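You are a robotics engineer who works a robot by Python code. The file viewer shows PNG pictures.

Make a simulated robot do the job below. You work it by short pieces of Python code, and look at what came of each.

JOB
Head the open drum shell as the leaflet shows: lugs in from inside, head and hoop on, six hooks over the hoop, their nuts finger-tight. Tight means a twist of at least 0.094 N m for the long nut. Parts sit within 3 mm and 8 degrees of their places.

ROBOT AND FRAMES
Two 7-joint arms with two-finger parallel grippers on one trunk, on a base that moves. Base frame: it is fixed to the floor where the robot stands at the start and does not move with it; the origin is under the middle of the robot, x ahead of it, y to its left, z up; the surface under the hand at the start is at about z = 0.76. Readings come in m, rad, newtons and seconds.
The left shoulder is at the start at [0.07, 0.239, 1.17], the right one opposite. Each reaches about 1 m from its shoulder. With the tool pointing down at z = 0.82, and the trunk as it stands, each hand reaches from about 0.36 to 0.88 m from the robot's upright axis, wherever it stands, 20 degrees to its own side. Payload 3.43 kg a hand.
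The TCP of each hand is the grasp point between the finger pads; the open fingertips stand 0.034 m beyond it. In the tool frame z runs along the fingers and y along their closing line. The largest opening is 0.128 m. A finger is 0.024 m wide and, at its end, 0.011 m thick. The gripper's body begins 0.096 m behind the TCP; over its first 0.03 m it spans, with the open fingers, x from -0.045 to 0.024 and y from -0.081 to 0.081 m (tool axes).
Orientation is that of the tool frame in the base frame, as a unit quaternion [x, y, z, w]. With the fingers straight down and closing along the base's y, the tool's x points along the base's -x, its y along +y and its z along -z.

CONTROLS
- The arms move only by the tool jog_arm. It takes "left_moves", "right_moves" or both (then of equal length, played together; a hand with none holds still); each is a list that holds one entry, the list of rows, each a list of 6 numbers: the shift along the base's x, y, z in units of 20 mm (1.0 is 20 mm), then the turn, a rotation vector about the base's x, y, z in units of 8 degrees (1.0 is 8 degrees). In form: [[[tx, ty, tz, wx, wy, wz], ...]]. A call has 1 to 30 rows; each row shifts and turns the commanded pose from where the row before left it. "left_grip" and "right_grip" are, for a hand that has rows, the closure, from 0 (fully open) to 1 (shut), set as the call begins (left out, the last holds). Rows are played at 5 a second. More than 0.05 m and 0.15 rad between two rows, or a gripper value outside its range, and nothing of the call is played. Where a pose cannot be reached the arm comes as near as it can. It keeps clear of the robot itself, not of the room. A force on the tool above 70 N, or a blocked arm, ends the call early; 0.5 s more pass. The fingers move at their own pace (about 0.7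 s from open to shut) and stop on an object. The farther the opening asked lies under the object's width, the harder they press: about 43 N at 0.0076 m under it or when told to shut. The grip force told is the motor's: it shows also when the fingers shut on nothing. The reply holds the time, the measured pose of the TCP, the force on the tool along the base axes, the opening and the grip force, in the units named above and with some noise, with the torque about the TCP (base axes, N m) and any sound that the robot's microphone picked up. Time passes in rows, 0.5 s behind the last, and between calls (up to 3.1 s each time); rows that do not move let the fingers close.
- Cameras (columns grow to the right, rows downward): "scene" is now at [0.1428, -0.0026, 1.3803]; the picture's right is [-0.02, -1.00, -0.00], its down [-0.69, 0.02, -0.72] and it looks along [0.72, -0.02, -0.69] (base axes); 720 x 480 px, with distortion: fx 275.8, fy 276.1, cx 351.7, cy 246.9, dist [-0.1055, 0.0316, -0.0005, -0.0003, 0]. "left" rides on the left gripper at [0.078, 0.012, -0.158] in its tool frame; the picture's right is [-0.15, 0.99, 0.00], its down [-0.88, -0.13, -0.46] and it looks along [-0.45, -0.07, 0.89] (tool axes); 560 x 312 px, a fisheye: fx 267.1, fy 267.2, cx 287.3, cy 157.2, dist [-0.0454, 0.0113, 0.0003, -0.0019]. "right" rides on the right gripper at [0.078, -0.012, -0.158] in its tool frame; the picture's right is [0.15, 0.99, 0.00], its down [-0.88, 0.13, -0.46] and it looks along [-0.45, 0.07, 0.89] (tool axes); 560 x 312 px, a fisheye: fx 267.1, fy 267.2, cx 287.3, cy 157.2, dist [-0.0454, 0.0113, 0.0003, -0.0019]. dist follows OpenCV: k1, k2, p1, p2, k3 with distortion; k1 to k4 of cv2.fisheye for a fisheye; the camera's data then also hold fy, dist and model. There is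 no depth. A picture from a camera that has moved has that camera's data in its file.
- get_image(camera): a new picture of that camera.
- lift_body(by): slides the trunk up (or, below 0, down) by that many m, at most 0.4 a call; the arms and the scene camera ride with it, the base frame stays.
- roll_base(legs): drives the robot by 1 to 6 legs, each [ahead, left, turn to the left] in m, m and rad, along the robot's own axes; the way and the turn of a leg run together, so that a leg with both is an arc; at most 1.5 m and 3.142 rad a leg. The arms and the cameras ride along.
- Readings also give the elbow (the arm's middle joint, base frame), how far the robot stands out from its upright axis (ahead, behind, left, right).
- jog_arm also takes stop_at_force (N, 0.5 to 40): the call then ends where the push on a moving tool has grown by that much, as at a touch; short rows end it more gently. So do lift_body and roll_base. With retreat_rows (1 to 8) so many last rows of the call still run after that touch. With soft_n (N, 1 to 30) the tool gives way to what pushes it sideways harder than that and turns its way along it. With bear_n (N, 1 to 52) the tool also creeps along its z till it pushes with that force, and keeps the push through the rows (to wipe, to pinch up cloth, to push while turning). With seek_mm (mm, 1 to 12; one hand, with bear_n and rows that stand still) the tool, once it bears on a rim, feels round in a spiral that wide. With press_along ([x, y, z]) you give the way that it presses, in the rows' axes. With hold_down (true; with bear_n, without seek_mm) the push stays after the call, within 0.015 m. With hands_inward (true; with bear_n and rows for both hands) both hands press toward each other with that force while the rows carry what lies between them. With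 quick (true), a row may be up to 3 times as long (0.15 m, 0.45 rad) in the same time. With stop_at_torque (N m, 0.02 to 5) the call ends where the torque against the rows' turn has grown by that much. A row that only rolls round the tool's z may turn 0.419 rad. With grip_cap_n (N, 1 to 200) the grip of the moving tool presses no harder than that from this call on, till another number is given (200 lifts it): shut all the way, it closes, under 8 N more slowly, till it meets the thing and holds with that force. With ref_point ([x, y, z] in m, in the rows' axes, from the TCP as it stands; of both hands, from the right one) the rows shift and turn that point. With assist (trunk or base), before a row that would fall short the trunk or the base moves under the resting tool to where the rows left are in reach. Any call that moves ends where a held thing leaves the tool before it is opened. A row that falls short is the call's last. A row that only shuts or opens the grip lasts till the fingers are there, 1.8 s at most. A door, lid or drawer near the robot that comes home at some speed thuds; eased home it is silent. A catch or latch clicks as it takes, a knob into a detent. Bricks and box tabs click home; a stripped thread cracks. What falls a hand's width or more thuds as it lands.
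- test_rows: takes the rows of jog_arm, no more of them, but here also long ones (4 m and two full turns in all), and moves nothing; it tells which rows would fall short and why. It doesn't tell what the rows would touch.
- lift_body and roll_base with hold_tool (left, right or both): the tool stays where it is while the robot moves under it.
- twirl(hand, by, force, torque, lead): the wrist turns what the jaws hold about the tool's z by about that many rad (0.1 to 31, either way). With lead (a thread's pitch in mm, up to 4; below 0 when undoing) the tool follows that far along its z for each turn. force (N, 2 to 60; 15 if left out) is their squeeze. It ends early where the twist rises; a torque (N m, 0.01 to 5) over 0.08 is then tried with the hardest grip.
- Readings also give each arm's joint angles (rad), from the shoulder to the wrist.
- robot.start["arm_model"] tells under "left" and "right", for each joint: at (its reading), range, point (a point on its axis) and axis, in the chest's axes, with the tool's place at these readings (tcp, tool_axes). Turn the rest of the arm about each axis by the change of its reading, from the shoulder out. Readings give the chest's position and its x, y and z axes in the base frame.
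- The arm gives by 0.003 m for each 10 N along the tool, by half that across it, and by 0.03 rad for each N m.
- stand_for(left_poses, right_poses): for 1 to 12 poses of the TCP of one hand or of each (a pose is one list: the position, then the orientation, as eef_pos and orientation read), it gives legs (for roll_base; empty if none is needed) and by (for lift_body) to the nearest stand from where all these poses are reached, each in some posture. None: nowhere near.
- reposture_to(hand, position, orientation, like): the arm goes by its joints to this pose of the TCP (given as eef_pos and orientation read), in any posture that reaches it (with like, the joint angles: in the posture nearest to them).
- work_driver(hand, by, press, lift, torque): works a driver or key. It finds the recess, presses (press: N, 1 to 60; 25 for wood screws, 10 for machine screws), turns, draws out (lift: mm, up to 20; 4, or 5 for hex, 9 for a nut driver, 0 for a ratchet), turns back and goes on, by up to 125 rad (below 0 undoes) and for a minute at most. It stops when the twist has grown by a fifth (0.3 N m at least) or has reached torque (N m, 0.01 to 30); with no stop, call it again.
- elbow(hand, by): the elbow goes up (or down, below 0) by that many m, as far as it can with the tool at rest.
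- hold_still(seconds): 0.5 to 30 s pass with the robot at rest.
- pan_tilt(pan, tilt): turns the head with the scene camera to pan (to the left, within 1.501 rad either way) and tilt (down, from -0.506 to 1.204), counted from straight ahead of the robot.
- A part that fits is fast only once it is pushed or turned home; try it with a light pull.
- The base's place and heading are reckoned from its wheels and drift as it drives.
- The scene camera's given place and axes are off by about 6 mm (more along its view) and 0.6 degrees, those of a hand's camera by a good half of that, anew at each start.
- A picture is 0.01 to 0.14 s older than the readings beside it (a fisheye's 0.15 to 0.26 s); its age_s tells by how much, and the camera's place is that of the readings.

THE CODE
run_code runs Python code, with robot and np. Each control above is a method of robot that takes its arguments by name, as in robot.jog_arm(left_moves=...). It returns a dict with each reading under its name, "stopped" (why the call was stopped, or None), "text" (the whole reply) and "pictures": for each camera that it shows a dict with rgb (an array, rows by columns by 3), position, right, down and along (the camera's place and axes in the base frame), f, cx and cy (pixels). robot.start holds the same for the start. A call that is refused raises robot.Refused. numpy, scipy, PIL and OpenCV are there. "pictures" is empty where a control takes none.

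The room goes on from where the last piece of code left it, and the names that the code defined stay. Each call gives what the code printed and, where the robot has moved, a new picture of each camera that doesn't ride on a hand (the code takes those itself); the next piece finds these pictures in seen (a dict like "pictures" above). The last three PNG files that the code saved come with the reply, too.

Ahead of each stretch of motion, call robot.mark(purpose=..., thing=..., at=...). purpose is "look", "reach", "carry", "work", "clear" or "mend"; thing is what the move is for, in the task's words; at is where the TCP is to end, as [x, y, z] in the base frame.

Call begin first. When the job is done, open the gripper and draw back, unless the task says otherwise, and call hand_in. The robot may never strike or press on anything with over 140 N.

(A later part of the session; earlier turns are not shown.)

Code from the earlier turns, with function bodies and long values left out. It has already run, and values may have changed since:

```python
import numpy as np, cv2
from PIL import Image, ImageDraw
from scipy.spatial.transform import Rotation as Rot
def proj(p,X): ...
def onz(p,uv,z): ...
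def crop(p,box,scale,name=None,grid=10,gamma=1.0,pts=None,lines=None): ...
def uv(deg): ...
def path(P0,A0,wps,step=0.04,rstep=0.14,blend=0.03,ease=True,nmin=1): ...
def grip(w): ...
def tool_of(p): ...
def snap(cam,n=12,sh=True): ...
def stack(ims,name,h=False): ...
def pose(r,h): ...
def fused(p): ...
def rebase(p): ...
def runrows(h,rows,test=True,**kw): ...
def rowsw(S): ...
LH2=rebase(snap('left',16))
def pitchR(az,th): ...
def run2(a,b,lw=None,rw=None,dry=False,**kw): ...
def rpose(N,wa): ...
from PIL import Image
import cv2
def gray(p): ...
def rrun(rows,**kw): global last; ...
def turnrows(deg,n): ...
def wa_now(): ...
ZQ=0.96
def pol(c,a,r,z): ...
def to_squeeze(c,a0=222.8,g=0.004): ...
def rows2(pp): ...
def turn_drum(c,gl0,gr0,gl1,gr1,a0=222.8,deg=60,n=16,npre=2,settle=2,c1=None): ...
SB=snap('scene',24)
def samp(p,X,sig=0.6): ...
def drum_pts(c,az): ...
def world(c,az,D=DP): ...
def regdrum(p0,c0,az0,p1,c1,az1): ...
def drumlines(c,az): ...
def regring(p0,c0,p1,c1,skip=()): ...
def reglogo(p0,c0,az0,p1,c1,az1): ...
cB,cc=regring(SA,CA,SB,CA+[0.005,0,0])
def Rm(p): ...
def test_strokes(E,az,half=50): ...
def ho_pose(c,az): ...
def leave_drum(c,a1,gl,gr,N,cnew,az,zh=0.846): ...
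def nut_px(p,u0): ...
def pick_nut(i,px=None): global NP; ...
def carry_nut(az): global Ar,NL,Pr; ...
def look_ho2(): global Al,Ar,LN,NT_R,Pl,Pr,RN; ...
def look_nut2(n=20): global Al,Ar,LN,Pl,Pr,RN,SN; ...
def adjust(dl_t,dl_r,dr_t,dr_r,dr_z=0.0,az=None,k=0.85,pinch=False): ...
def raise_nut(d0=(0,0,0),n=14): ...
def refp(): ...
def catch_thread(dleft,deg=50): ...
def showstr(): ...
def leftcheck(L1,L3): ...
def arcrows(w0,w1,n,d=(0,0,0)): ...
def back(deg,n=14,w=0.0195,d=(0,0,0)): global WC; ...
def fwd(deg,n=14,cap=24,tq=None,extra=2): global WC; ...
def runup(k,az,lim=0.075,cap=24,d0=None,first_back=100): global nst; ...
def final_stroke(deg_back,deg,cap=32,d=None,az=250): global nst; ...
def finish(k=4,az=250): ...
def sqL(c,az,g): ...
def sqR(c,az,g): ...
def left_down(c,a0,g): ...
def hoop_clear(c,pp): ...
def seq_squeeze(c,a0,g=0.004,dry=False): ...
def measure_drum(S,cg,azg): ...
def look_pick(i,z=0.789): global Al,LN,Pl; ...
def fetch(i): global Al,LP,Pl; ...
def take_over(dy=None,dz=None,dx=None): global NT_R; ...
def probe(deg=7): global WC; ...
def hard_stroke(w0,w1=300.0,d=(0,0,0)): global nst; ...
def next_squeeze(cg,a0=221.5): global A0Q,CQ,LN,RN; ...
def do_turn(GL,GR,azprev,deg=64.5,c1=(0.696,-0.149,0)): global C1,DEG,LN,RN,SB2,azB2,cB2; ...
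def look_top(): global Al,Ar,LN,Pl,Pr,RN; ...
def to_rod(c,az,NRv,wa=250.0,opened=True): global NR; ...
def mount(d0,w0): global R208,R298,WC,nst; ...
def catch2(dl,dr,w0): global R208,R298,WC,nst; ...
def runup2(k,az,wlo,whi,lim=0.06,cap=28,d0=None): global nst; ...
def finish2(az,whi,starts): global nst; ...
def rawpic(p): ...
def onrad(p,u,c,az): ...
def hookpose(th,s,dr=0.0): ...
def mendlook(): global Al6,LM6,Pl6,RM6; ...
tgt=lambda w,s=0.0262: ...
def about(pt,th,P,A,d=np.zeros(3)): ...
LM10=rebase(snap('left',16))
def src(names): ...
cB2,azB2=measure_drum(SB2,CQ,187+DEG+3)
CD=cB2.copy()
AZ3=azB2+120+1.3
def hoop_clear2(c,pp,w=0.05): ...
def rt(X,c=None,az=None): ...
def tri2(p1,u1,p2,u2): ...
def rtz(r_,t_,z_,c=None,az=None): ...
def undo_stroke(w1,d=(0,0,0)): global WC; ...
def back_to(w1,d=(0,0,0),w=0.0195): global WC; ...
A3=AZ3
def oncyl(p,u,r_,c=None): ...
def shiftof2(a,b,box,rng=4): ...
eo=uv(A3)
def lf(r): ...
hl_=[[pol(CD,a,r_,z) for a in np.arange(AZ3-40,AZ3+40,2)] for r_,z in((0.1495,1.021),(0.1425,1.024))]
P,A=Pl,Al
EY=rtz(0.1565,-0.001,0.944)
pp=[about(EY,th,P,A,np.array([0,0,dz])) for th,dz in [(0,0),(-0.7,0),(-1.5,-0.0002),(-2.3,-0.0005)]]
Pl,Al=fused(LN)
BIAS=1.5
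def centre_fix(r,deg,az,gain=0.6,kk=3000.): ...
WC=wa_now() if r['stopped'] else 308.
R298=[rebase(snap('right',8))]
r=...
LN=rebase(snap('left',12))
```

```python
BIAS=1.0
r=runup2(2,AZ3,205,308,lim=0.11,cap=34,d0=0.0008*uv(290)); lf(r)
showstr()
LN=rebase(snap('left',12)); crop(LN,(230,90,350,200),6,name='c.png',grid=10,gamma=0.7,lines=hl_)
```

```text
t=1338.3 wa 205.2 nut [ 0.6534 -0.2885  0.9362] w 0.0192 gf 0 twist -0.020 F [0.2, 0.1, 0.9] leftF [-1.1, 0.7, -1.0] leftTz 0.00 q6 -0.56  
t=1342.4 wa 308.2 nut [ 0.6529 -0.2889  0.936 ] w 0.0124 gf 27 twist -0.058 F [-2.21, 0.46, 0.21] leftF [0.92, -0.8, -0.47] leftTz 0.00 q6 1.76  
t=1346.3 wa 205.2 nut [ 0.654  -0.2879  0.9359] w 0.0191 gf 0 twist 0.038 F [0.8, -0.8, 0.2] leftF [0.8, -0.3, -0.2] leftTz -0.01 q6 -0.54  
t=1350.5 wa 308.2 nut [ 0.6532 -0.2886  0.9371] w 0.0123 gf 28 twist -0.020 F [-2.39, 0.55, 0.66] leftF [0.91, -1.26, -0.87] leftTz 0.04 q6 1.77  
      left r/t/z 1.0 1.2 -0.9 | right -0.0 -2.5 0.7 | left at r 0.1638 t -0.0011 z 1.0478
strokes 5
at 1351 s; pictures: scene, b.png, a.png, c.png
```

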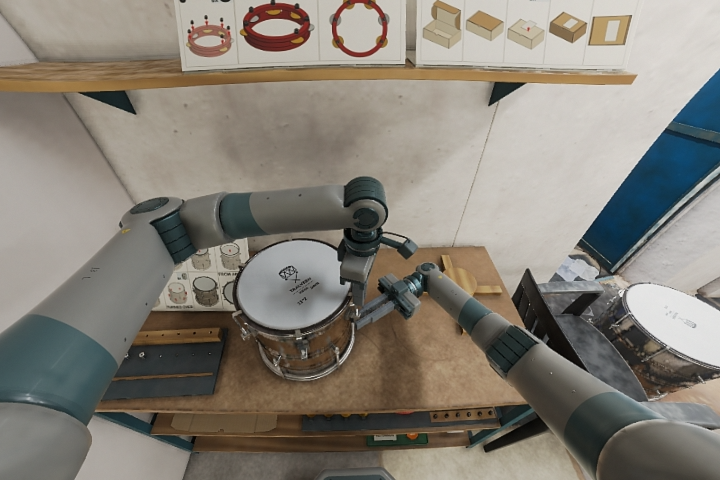

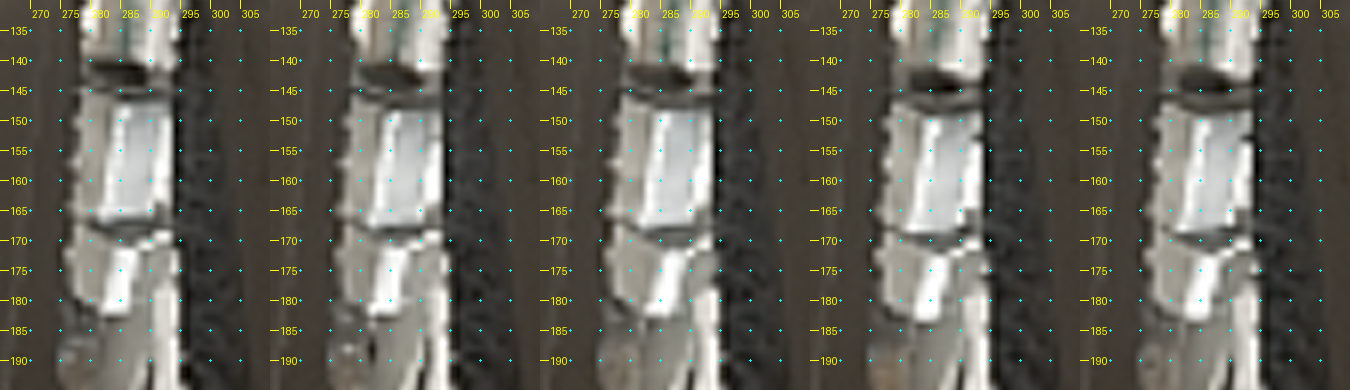

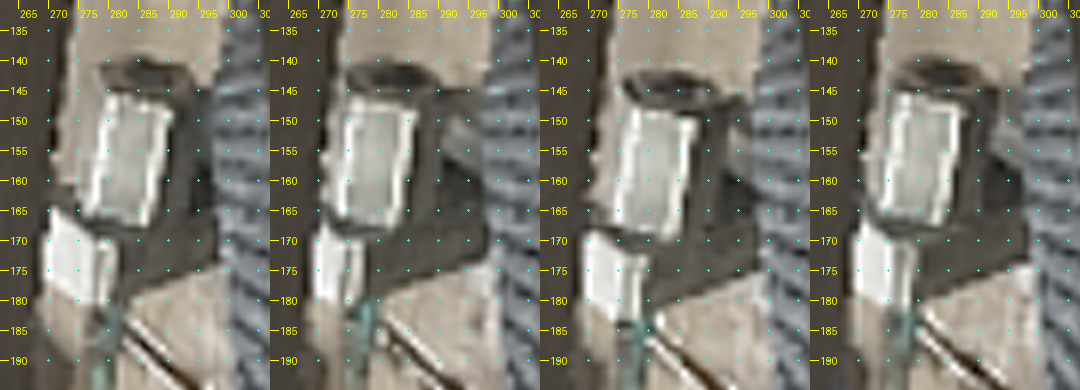

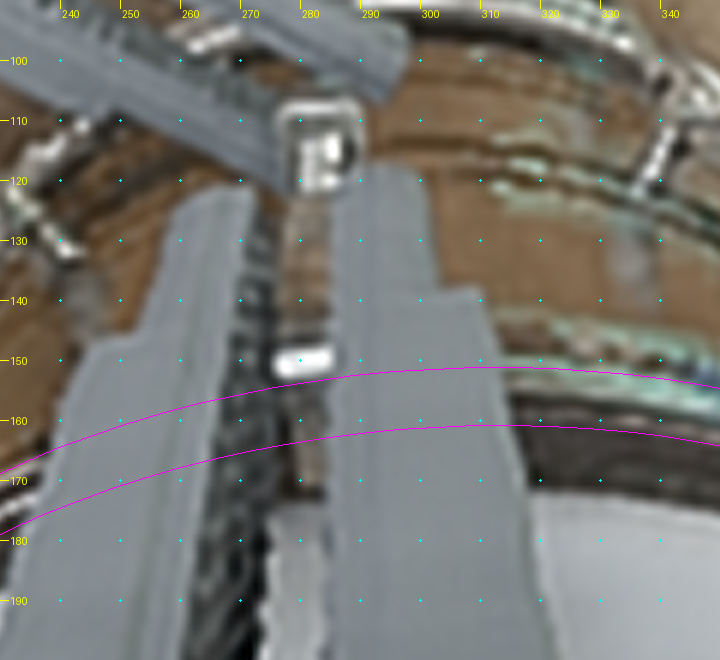

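```python
r=finish2(AZ3,308,[205,248]); lf(r)
showstr()
LN=rebase(snap('left',12)); crop(LN,(230,90,350,200),6,name='c.png',grid=10,gamma=0.7,lines=hl_)
```

```text
t=1354.9 wa 205.3 nut [ 0.652  -0.2872  0.936 ] w 0.0191 gf 0 twist 0.020 F [-1.1, -0.5, 0.1] leftF [1.7, 0.0, -0.2] leftTz -0.01 q6 -0.55  
t=1359.7 wa 308.4 nut [ 0.6529 -0.2887  0.9365] w 0.0133 gf 43 twist -0.032 F [-0.68, -1.09, 1.36] leftF [0.27, -0.6, -0.74] leftTz 0.05 q6 1.76  
   twist right -0.032, left Tz 0.05 [0.12, -0.05, 0.0] [-0.9, -1.0, 0.7] []
t=1363.0 wa 232.0 nut [ 0.6522 -0.2887  0.9351] w 0.0193 gf 0 twist -0.038 F [0.0, 0.5, 0.1] leftF [1.4, 0.9, -0.2] leftTz -0.03 q6 0.12  
t=1366.7 wa 308.0 nut [ 0.6523 -0.2887  0.9361] w 0.0117 gf 43 twist -0.061 F [0.29, -0.41, 1.23] leftF [0.22, -0.89, -1.1] leftTz 0.04 q6 1.75  
   twist right -0.061, left Tz 0.04 [0.14, -0.01, -0.06] [0.5, -0.4, 0.6] []
      left r/t/z 0.8 0.4 -1.1 | right 0.3 0.4 1.2 | left at r 0.1639 t -0.0011 z 1.0477
strokes 7
at 1367 s; pictures: scene, b.png, a.png, c.png
```

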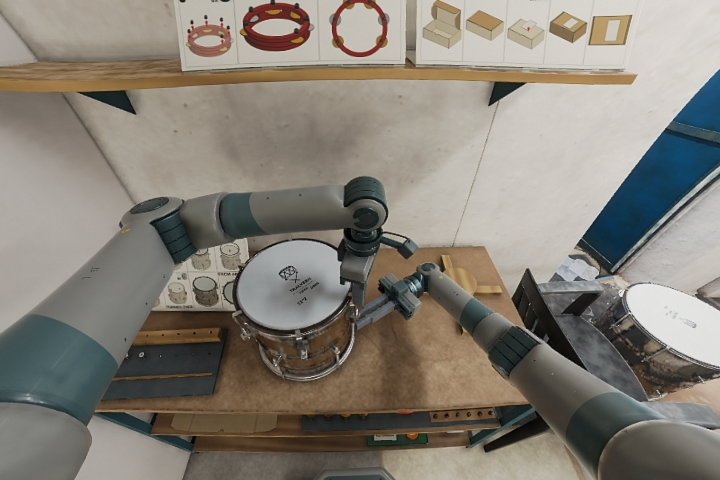

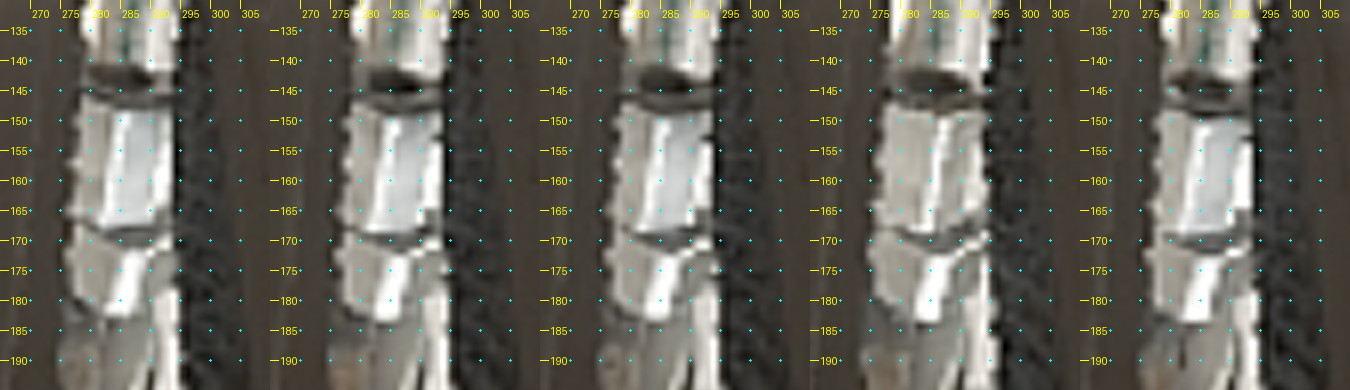

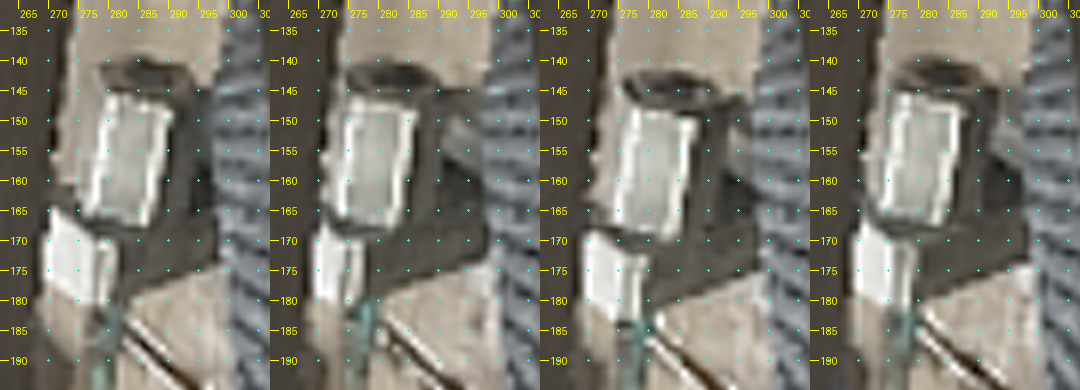

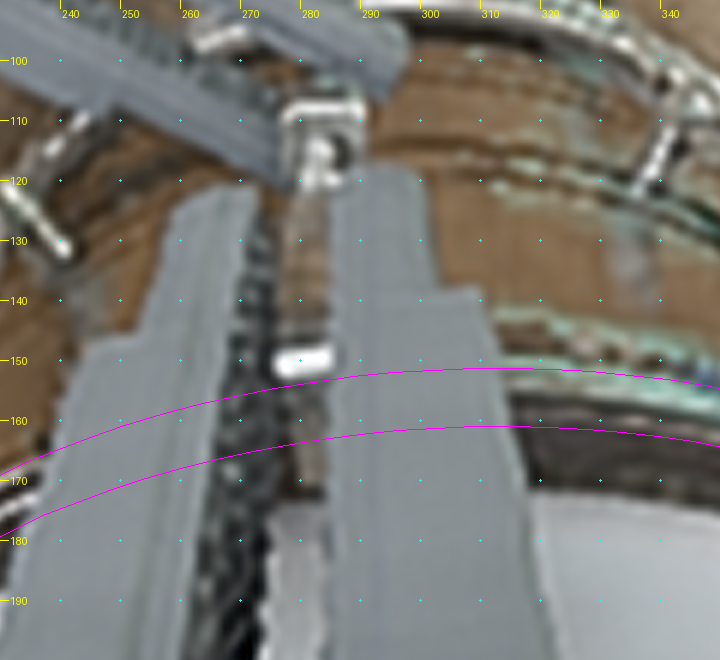

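```python
r=finish2(AZ3,308,[248]); lf(r)
showstr()
```

```text
t=1369.7 wa 248.2 nut [ 0.6534 -0.289   0.9362] w 0.0191 gf 0 twist -0.023 F [0.2, -0.2, 0.0] leftF [0.6, 0.2, -0.9] leftTz -0.03 q6 0.52  
t=1373.2 wa 305.6 nut [ 0.6531 -0.2892  0.9365] w 0.0130 gf 43 twist -0.052 F [0.6, 1.0, -0.5] leftF [0.2, -1.8, -0.2] leftTz -0.01 q6 1.71 stopped in row 12 (right hand): the torque grew by the amount asked; the commanded pose is now the measured one {'stopped in row 12 (right hand)': 'the torque grew by the amount asked; the commanded pose is now the measured one'}
   twist right -0.052, left Tz -0.01 [-0.03, 0.0, -0.08] [0.6, 1.0, -0.5] []
      left r/t/z 1.7 0.6 -0.2 | right -1.1 0.4 -0.5 | left at r 0.1654 t -0.0017 z 1.0478
strokes 8
at 1373 s; pictures: scene, b.png, a.png
```

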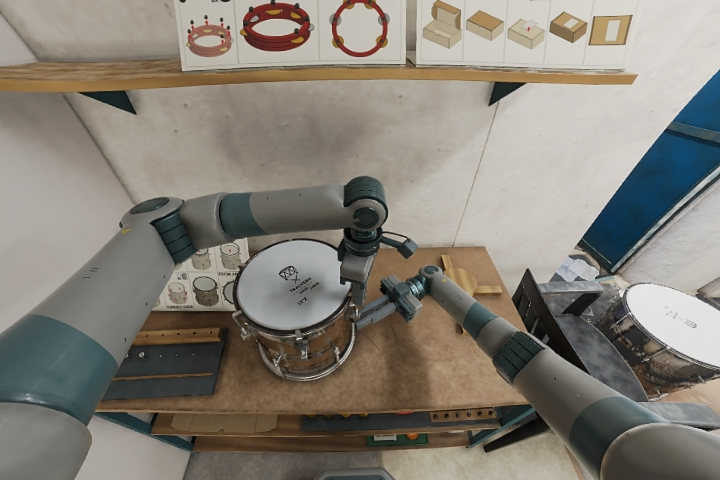

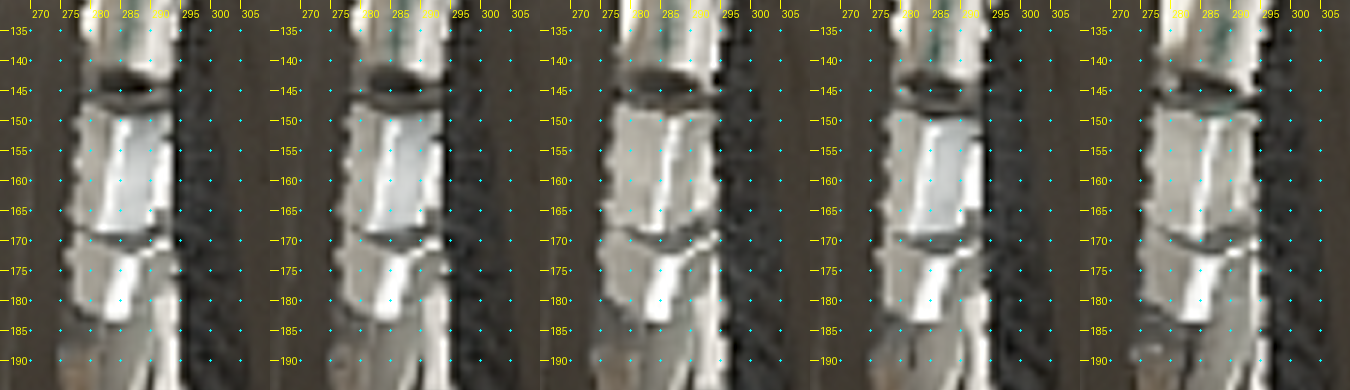

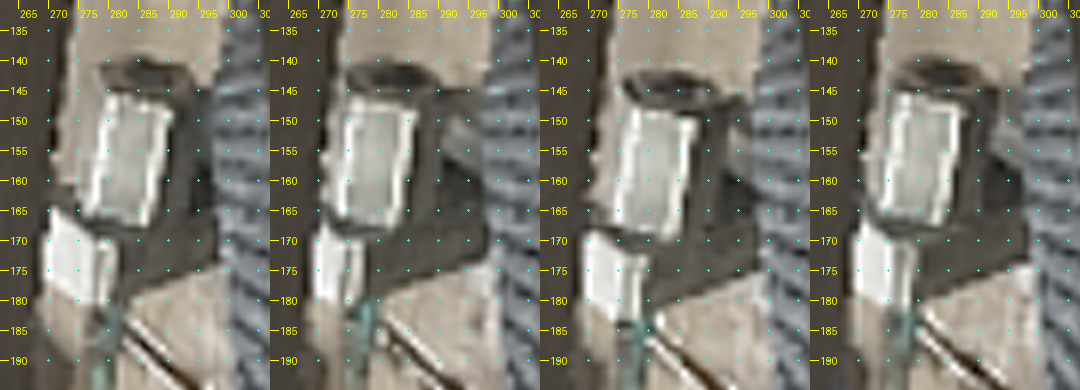

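```python
print(robot.test_rows(right_moves=[arcrows(WC,WC+6,3)])['text'])
r=probe(6); lf(r)
R298.append(rebase(snap('right',12)))
LN=rebase(snap('left',12))
stack([crop(p,(265,130,310,195),9,grid=5,gamma=0.7) for p in R298[-2:]]+[crop(LN,(255,95,320,190),6.1,grid=10,gamma=0.7)],'b.png',h=True)
```

```text
every row is in reach
t=1374.4 wa 311.3 nut [ 0.6527 -0.2896  0.9365] w 0.0137 gf 43 twist -0.229 F [-0.57, 0.72, 0.97] leftF [0.33, -2.36, -0.29] leftTz 0.22 q6 1.83  
    [-0.01, 0.04, -0.23] [-0.03, -0.01, 0.22]
      left r/t/z 2.2 0.8 -0.3 | right -0.6 -0.7 1.0 | left at r 0.1654 t -0.0016 z 1.0478
at 1374 s; pictures: scene, b.png
```

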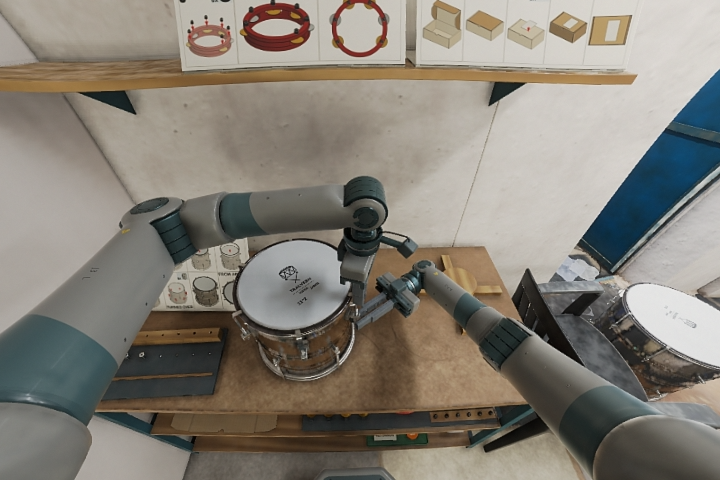

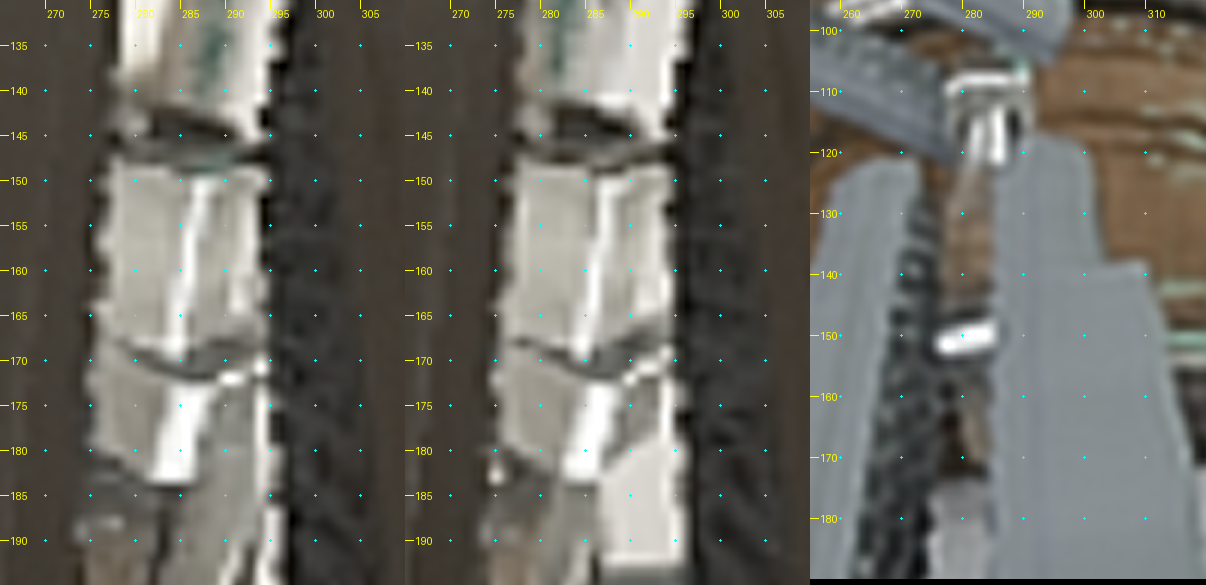

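```python
Pr0,Ar0=pose(last,'right'); R1_=Pr0-0.042*Ar0[:,2]
robot.mark(purpose='clear',thing='long nut',at=[float(v) for v in R1_])
r=rrun([[0.]*6]+rows2(path(Pr0,Ar0,[(R1_,Ar0)],step=0.025,nmin=3,ease=False)),right_grip=grip(0.020)); lf(r); print(r['left_ft_torque'])
LT=LN; LN=rebase(snap('left',24)); RN=rebase(snap('right',16))
stack([crop(p,(262,100,302,185),10,grid=5,gamma=0.7) for p in (LH2,LT,LN)],'b.png',h=True)
```

```text
t=1376.7 wa 311.8 nut [ 0.6793 -0.3215  0.9358] w 0.0195 gf 0 twist -0.014 F [0.3, 0.0, 0.0] leftF [-0.6, -1.3, -0.8] leftTz 0.02 q6 1.96  
      left r/t/z 1.4 -0.3 -0.8 | right -0.1 0.3 0.0 | left at r 0.1653 t -0.0017 z 1.0478
[0.03, -0.01, 0.02]
at 1377 s; pictures: scene, b.png
```

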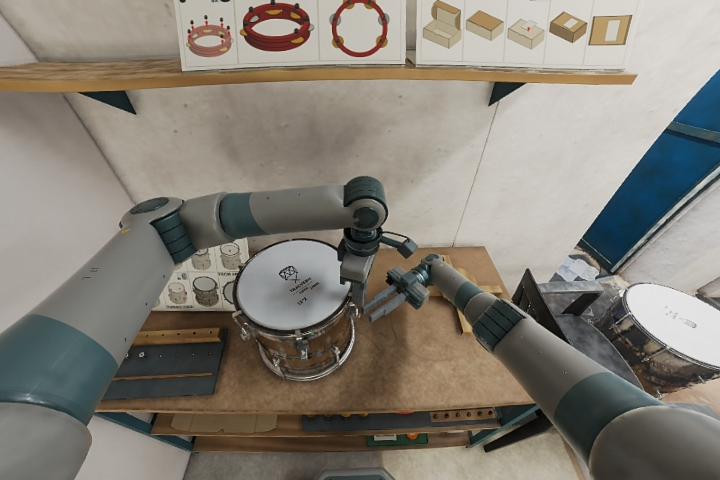

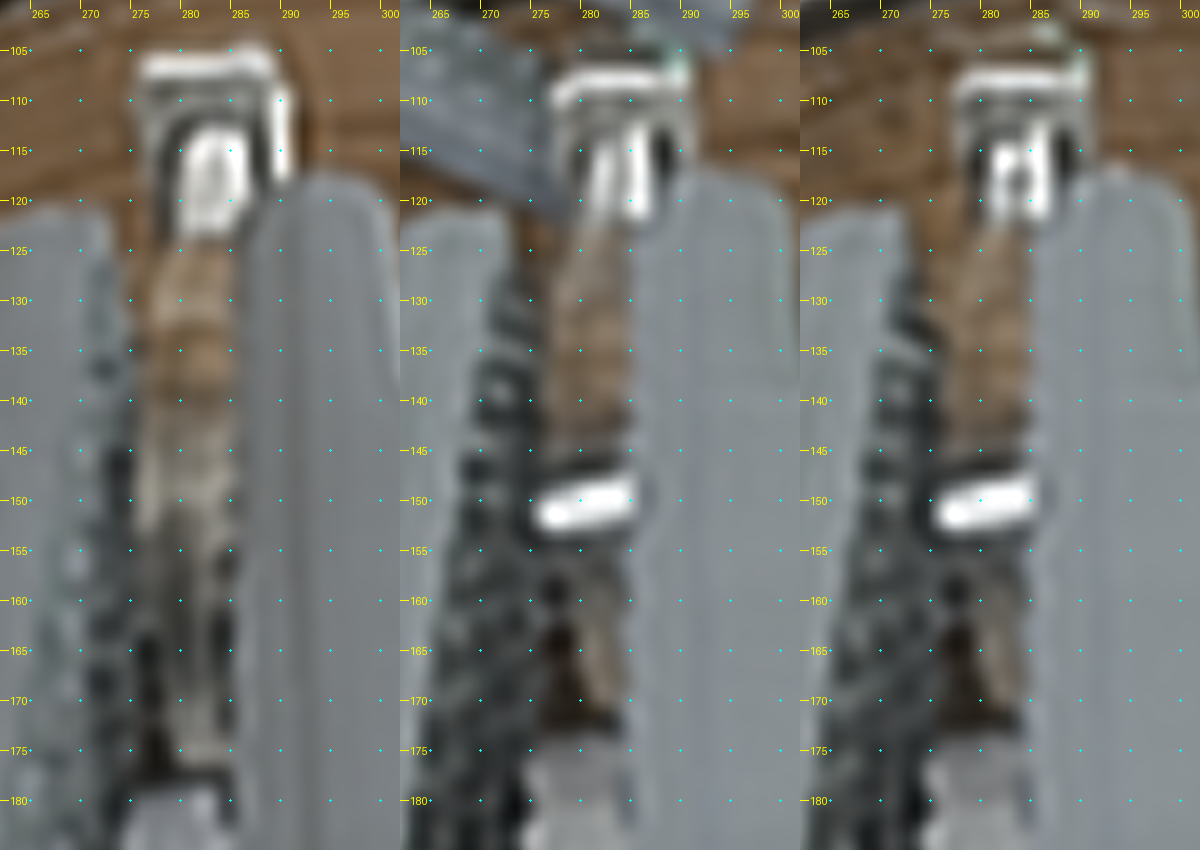

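```python
def yaw_of(p,u1,u2,c,z=1.028):
    X1=np.array(onz(p,np.array(u1,float),z)).ravel(); X2=np.array(onz(p,np.array(u2,float),z)).ravel()
    a=np.degrees(np.arctan2(*(X1-X2)[1::-1])); az=np.degrees(np.arctan2(*(X1-c)[1::-1])); return round((a-az+180)%360-180,1),round(az%360,1)
def topv(p,c,az,half=0.022,z=1.028,px=12000,gamma=0.7,r0=0.15):
    """picture laid flat at the claw's height: up is outward"""
    n=int(2*half*px); g=(np.arange(n)-n/2)/px; T,Rr_=np.meshgrid(-g,r0-g)
    X=np.r_[c[:2],z]+Rr_[...,None]*uv(az)+T[...,None]*uv(az+90)
    U=proj(p,X.reshape(-1,3)).reshape(n,n,2).astype(np.float32)
    im=cv2.remap(np.array(p['rgb'],np.float32),U[...,0],U[...,1],cv2.INTER_CUBIC)
    im=Image.fromarray((255*np.clip(im/255,0,1)**gamma).astype(np.uint8)); d=ImageDraw.Draw(im)
    for v in np.arange(-0.02,0.0201,0.005):
        for w in np.arange(-0.02,0.0201,0.005): d.point((n/2+v*px,n/2+w*px),fill=(0,255,255)); d.point((n/2+v*px+1,n/2+w*px),fill=(0,255,255))
    return im
stack([topv(LN,CD,AZ3,px=9000),topv(LT,CD,AZ3,px=9000)],'a.png',h=True)
Lf=rawpic(LM10); cc=np.array([0.6986,-0.1472,0])
stack([topv(LM10,cc,247.5,px=9000),topv(LM10,cc,7.5,px=9000),topv(LM6,cc,247.5,px=9000),topv(LM6,cc,7.5,px=9000)],'b.png',h=True)
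crop(LN,(0,0,560,312),2,name='c.png',grid=50,gamma=0.8)
```

```text
at 1377 s; pictures: a.png, b.png, c.png
```

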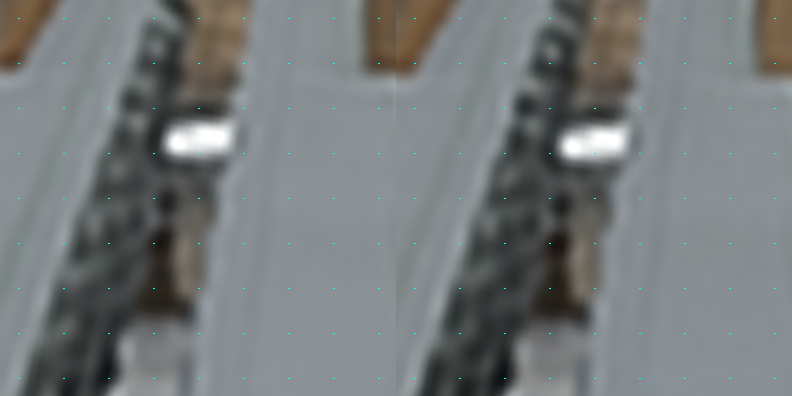

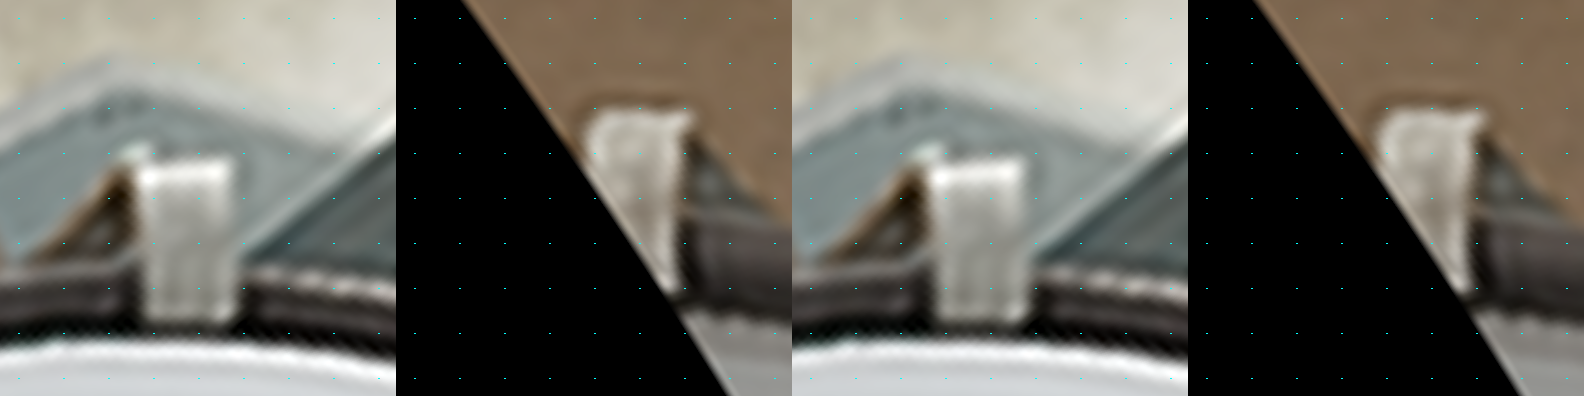

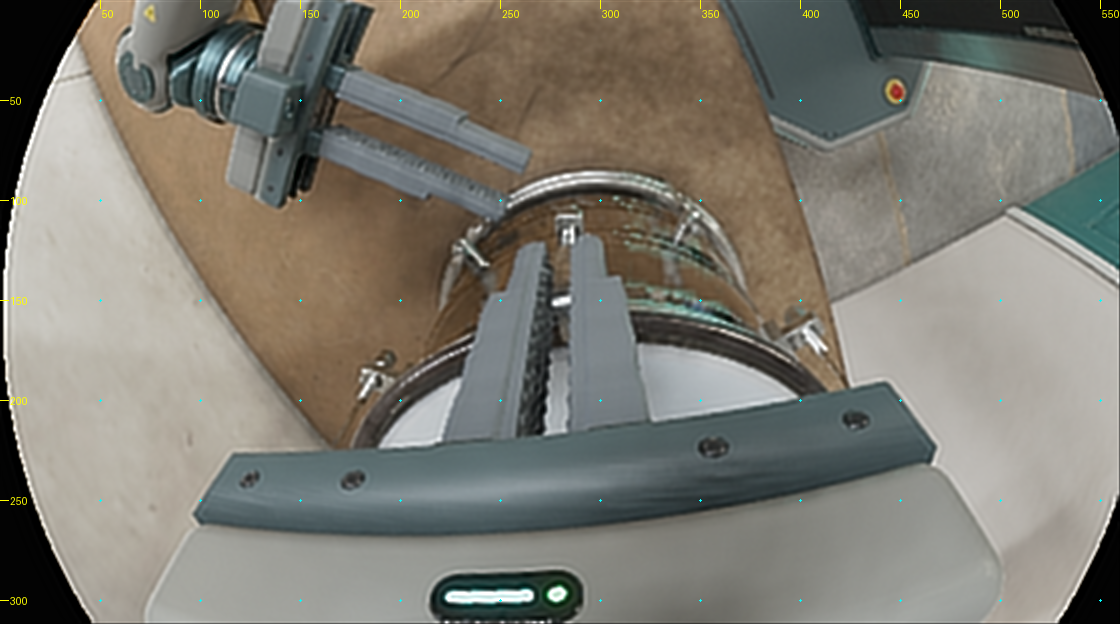

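```python
Pl,Al=fused(LN); rod=rtz(0.155,-0.0015,1.0)
def yawabout(pt,deg,P,A):
    R_=Rot.from_euler('z',deg,degrees=True).as_matrix(); return pt+R_@(P-pt),R_@A
robot.mark(purpose='mend',thing='hook',at=[float(v) for v in Pl])
r=runrows('left',rows2([yawabout(rod,d_,Pl,Al) for d_ in (0,-1.5,-3.2,-4.5)])); lf(r)
Pl0,Al0=pose(last,'left'); L1_=np.r_[Pl0[:2],1.088]
robot.mark(purpose='clear',thing='hook',at=[float(v) for v in L1_])
r=runrows('left',[[0.]*6]+rows2(path(Pl0,Al0,[(L1_,Al0)],step=0.025,nmin=3,ease=False)),left_grip=grip(0.05))
LK3=rebase(snap('left',24)); S3=snap('scene',20)
c_,az_=measure_drum(S3,CD,136)
stack([topv(LK3,CD,AZ3),crop(LK3,(245,80,325,170),5.8,grid=10,gamma=0.7)],'b.png',h=True)
```

```text
t=1377.6 stop=None
 left P=[ 0.6486 -0.2964  1.0475] z=[ 0.013  0.022 -1.   ] x=[-0.299 -0.954 -0.025] F=[-1.2, -1.8, -1.2] T=[-0.01, -0.02, 0.1] w=0.0094 gf=28.5 q=[1.381, 0.234, -1.482, 1.852, 1.386, -1.682, 2.766] elb=[0.5833, 0.0318, 1.2605]
      left r/t/z 2.0 -0.8 -1.2 | right 0.5 0.0 0.5 | left at r 0.1639 t -0.0037 z 1.0475
t=1379.3 stop=None
 left P=[ 0.65   -0.2959  1.0889] z=[ 0.013  0.022 -1.   ] x=[-0.302 -0.953 -0.025] F=[0.8, 0.1, -0.4] T=[0.02, 0.01, -0.03] w=0.0502 gf=0.0 q=[1.431, 0.232, -1.435, 1.864, 1.452, -1.73, 2.775] elb=[0.5885, 0.034, 1.2837]
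drum [ 0.6899 -0.1356  0.    ] 0.814 logo [ 0.6891 -0.1378  0.    ] az 135.6 0.72
at 1379 s; pictures: scene, b.png
```

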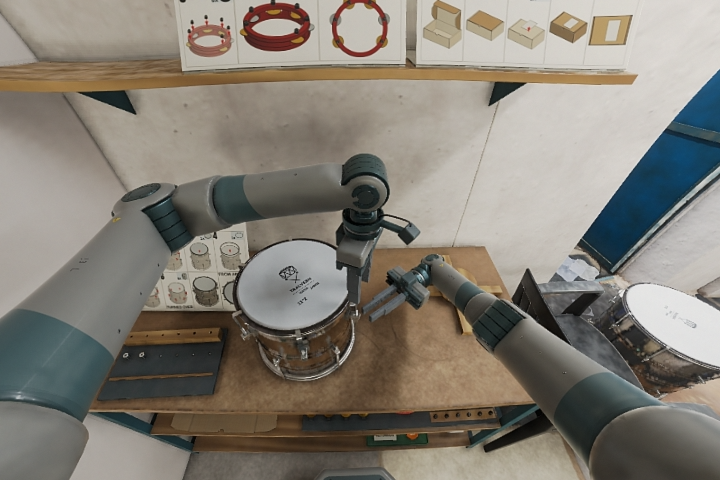

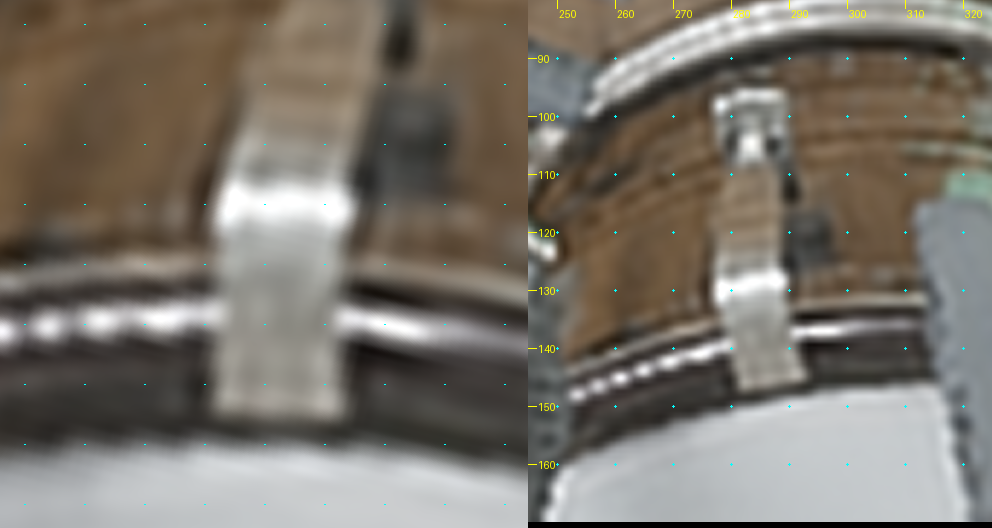

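```python
c_,cc=regring(SB,cB,S3,CD,skip=[(225,330)]); print(c_,cc)
CQ=np.array([0.6890,-0.1357,0.]); A0Q=227.5
Pl0,Al0=pose(last,'left'); Pr0,Ar0=pose(last,'right')
PR,AR_=sqR(CQ,A0Q,0.004); up,AU,dn=left_down(CQ,A0Q,0.004)
a=rows2(path(Pl0,Al0,[(up,AU)]))+rows2(dn)
b=rows2(path(Pr0,Ar0,[(pol(CQ,A0Q+34,0.232,0.938),pitchR(A0Q+42+180,0)),(pol(CQ,A0Q,0.21,ZQ),AR_),(PR,AR_)],blend=0.02,nmin=len(a)))
print(len(a),len(b),hoop_clear2(CQ,dn))
AZ=AZ3; CDs=CD; CD=CQ
ppb=path(Pr0,Ar0,[(pol(CQ,A0Q+34,0.232,0.938),pitchR(A0Q+42+180,0)),(pol(CQ,A0Q,0.21,ZQ),AR_),(PR,AR_)],blend=0.02,nmin=len(a))
def tipclear(P,A,w=0.05):
    pts=np.array([P+A@[x,y,s] for x in(-.012,.012) for y in(-w/2-.011,-w/2,w/2,w/2+.011) for s in(0.034,0.02,0)])
    return min(np.linalg.norm((pts-pol(CD,AZ+60*i,0.158,0))[:,:2],axis=1).min() for i in range(6))-0.011
print(np.round([tipclear(P,A) for P,A in ppb],3))
robot.mark(purpose='reach',thing='drum shell',at=[float(v) for v in PR])
run2(a,b,dry=True)
```

```text
[ 0.6901 -0.1366  0.    ] 0.9715411190282266
16 16 [0.0399 0.0287 0.0125 0.0065 0.0071 0.0098 0.0116]
[0.028 0.028 0.027 0.028 0.029 0.03  0.033 0.035 0.029 0.017 0.011 0.01  0.017 0.03  0.04  0.034 0.032]
16 every row is in reach
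at 1379 s; pictures: scene
```

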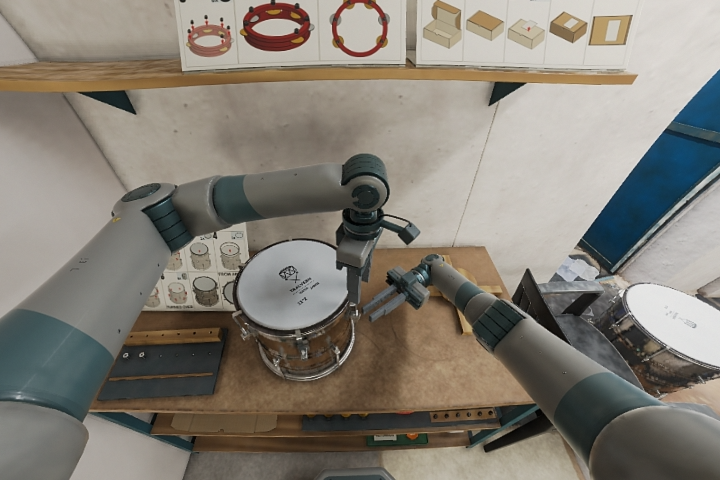

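```python
CQ=np.array([0.6897,-0.1360,0.]); CD=CQ.copy()
PR,AR_=sqR(CQ,A0Q,0.004); up,AU,dn=left_down(CQ,A0Q,0.004)
a=rows2(path(Pl0,Al0,[(up,AU)]))+rows2(dn)
b=rows2(path(Pr0,Ar0,[(pol(CQ,A0Q+34,0.235,0.938),pitchR(A0Q+42+180,0)),(pol(CQ,A0Q,0.213,ZQ),AR_),(PR,AR_)],blend=0.02,nmin=len(a)))
r=run2(a+[[0.]*6],b+[[0.]*6],lw=0.05,rw=0.05)
eL=pose(r,'left')[0]-sqL(CQ,A0Q-180,0.004)[0]; eR=pose(r,'right')[0]-sqR(CQ,A0Q,0.004)[0]; print(eL,eR)
GL,GR=0.004+eL@uv(A0Q-180),0.004+eR@uv(A0Q); print(GL,GR)
LN=rebase(snap('left',16)); RN=rebase(snap('right',16))
stack([crop(LN,(120,40,440,200),3,grid=50,gamma=0.8),crop(RN,(120,50,440,220),3,grid=50,gamma=0.8)],'a.png')
stack([topv(LN,CD,AZ3+120),topv(LN,CD,AZ3+180)],'b.png',h=True)
```

```text
t=1383.9 stop=None
 left P=[ 0.7985 -0.0188  0.9855] z=[-0.289 -0.314 -0.904] x=[-0.614 -0.664  0.426] F=[0.2, 0.1, 0.0] T=[0.01, -0.03, 0.0] w=0.0502 gf=0.1 q=[1.272, 0.492, -1.307, 0.948, 1.693, -1.686, 1.164] elb=[0.536, 0.1353, 1.2329]
 right P=[ 0.5774 -0.2597  0.9618] z=[ 0.673  0.74  -0.003] x=[-0.005  0.001 -1.   ] F=[-0.7, 0.3, -0.3] T=[-0.03, -0.01, -0.01] w=0.0506 gf=0.0 q=[0.169, 0.586, -1.155, 2.128, -1.063, -0.501, 1.433] elb=[0.3217, -0.7571, 0.97]
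[ 0.0001 -0.0015 -0.0003] [0.0023 0.0014 0.0018]
0.003021986309490225 0.0014361181747561415
at 1384 s; pictures: scene, a.png, b.png
```

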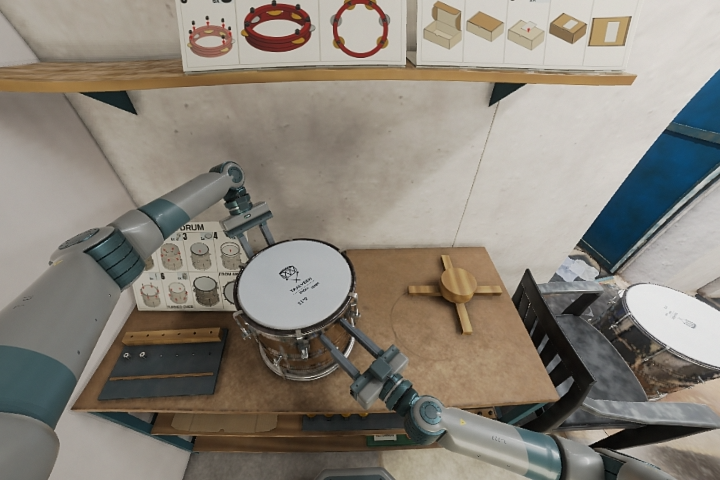

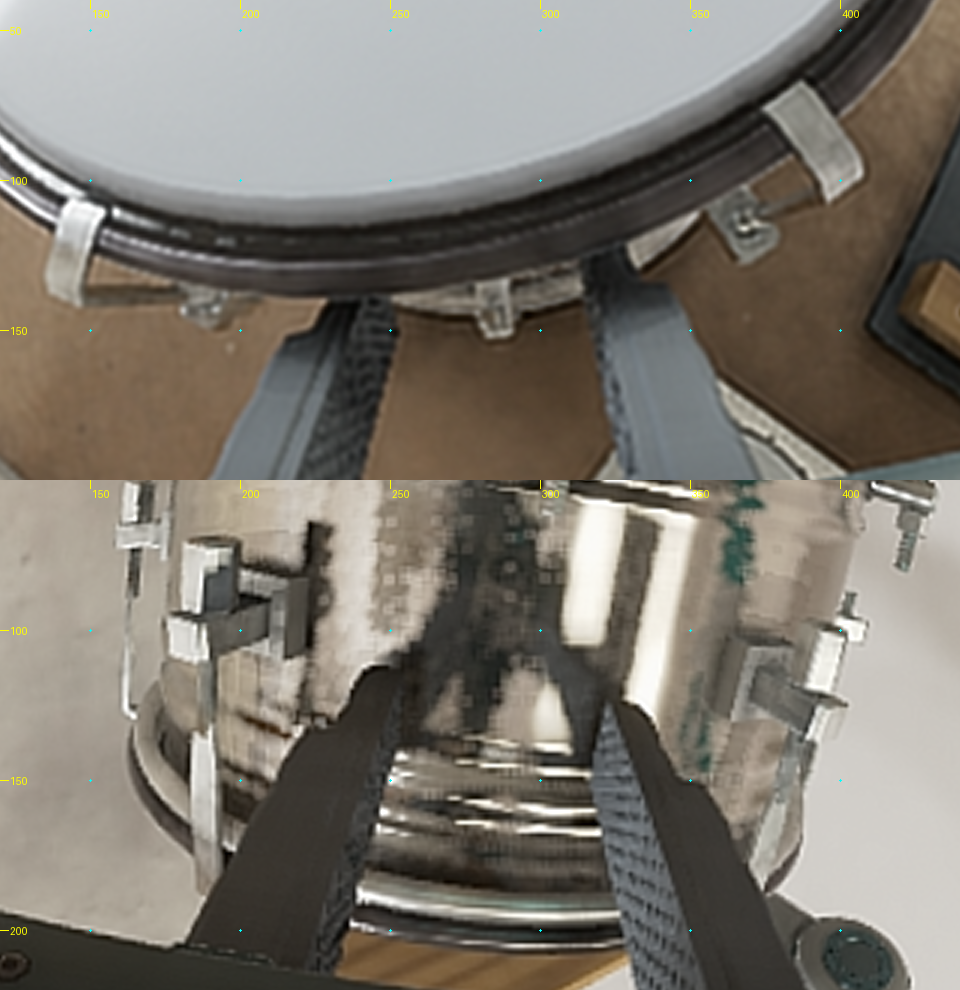

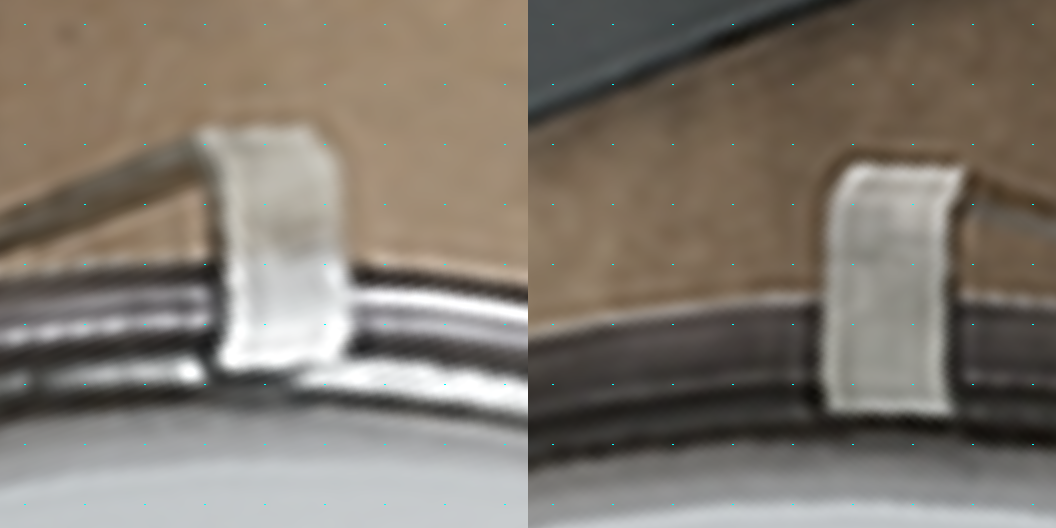

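```python
LK1=LN; cK1=CD.copy(); azK1=AZ3+120
r=do_turn(GL,GR,135.8,deg=64.5,c1=(0.697,-0.147,0))
stack([topv(LN,cB2,azB2+1.3+240),topv(LN,cB2,azB2+1.3+300)],'c.png',h=True)
```

```text
t=1388.8 stop=None
 left P=[0.6399 0.0002 0.9849] z=[ 0.17  -0.37  -0.913] x=[ 0.356 -0.841  0.408] F=[-1.3, 18.2, 1.3] T=[0.44, 0.02, 0.48] w=0.0509 gf=3.7 q=[1.035, 1.084, -1.262, 2.016, 1.429, -1.127, 2.731] elb=[0.3387, 0.3037, 1.2303]
 right P=[ 0.76   -0.3037  0.9585] z=[-0.362  0.932 -0.003] x=[-0.005 -0.005 -1.   ] F=[2.6, -17.5, -2.1] T=[0.05, 0.02, -0.28] w=0.0497 gf=0.1 q=[0.768, 0.335, -0.831, 0.88, -0.801, 1.501, 1.367] elb=[0.538, -0.6402, 1.0554]
mid [ 0.7    -0.1518  0.9717] half 0.1639 squeeze L 17.5 R 17.3 sum [ 1.3  0.7 -0.8] {'left_mean force': [-0.96, 17.9, 0.17], 'right_mean force': [2.03, -17.32, -2.19]}
drum [ 0.7022 -0.1448  0.    ] 0.985 logo [ 0.7026 -0.1468  0.    ] az 192.3 0.938
at 1389 s; pictures: scene, a.png, b.png, c.png
```

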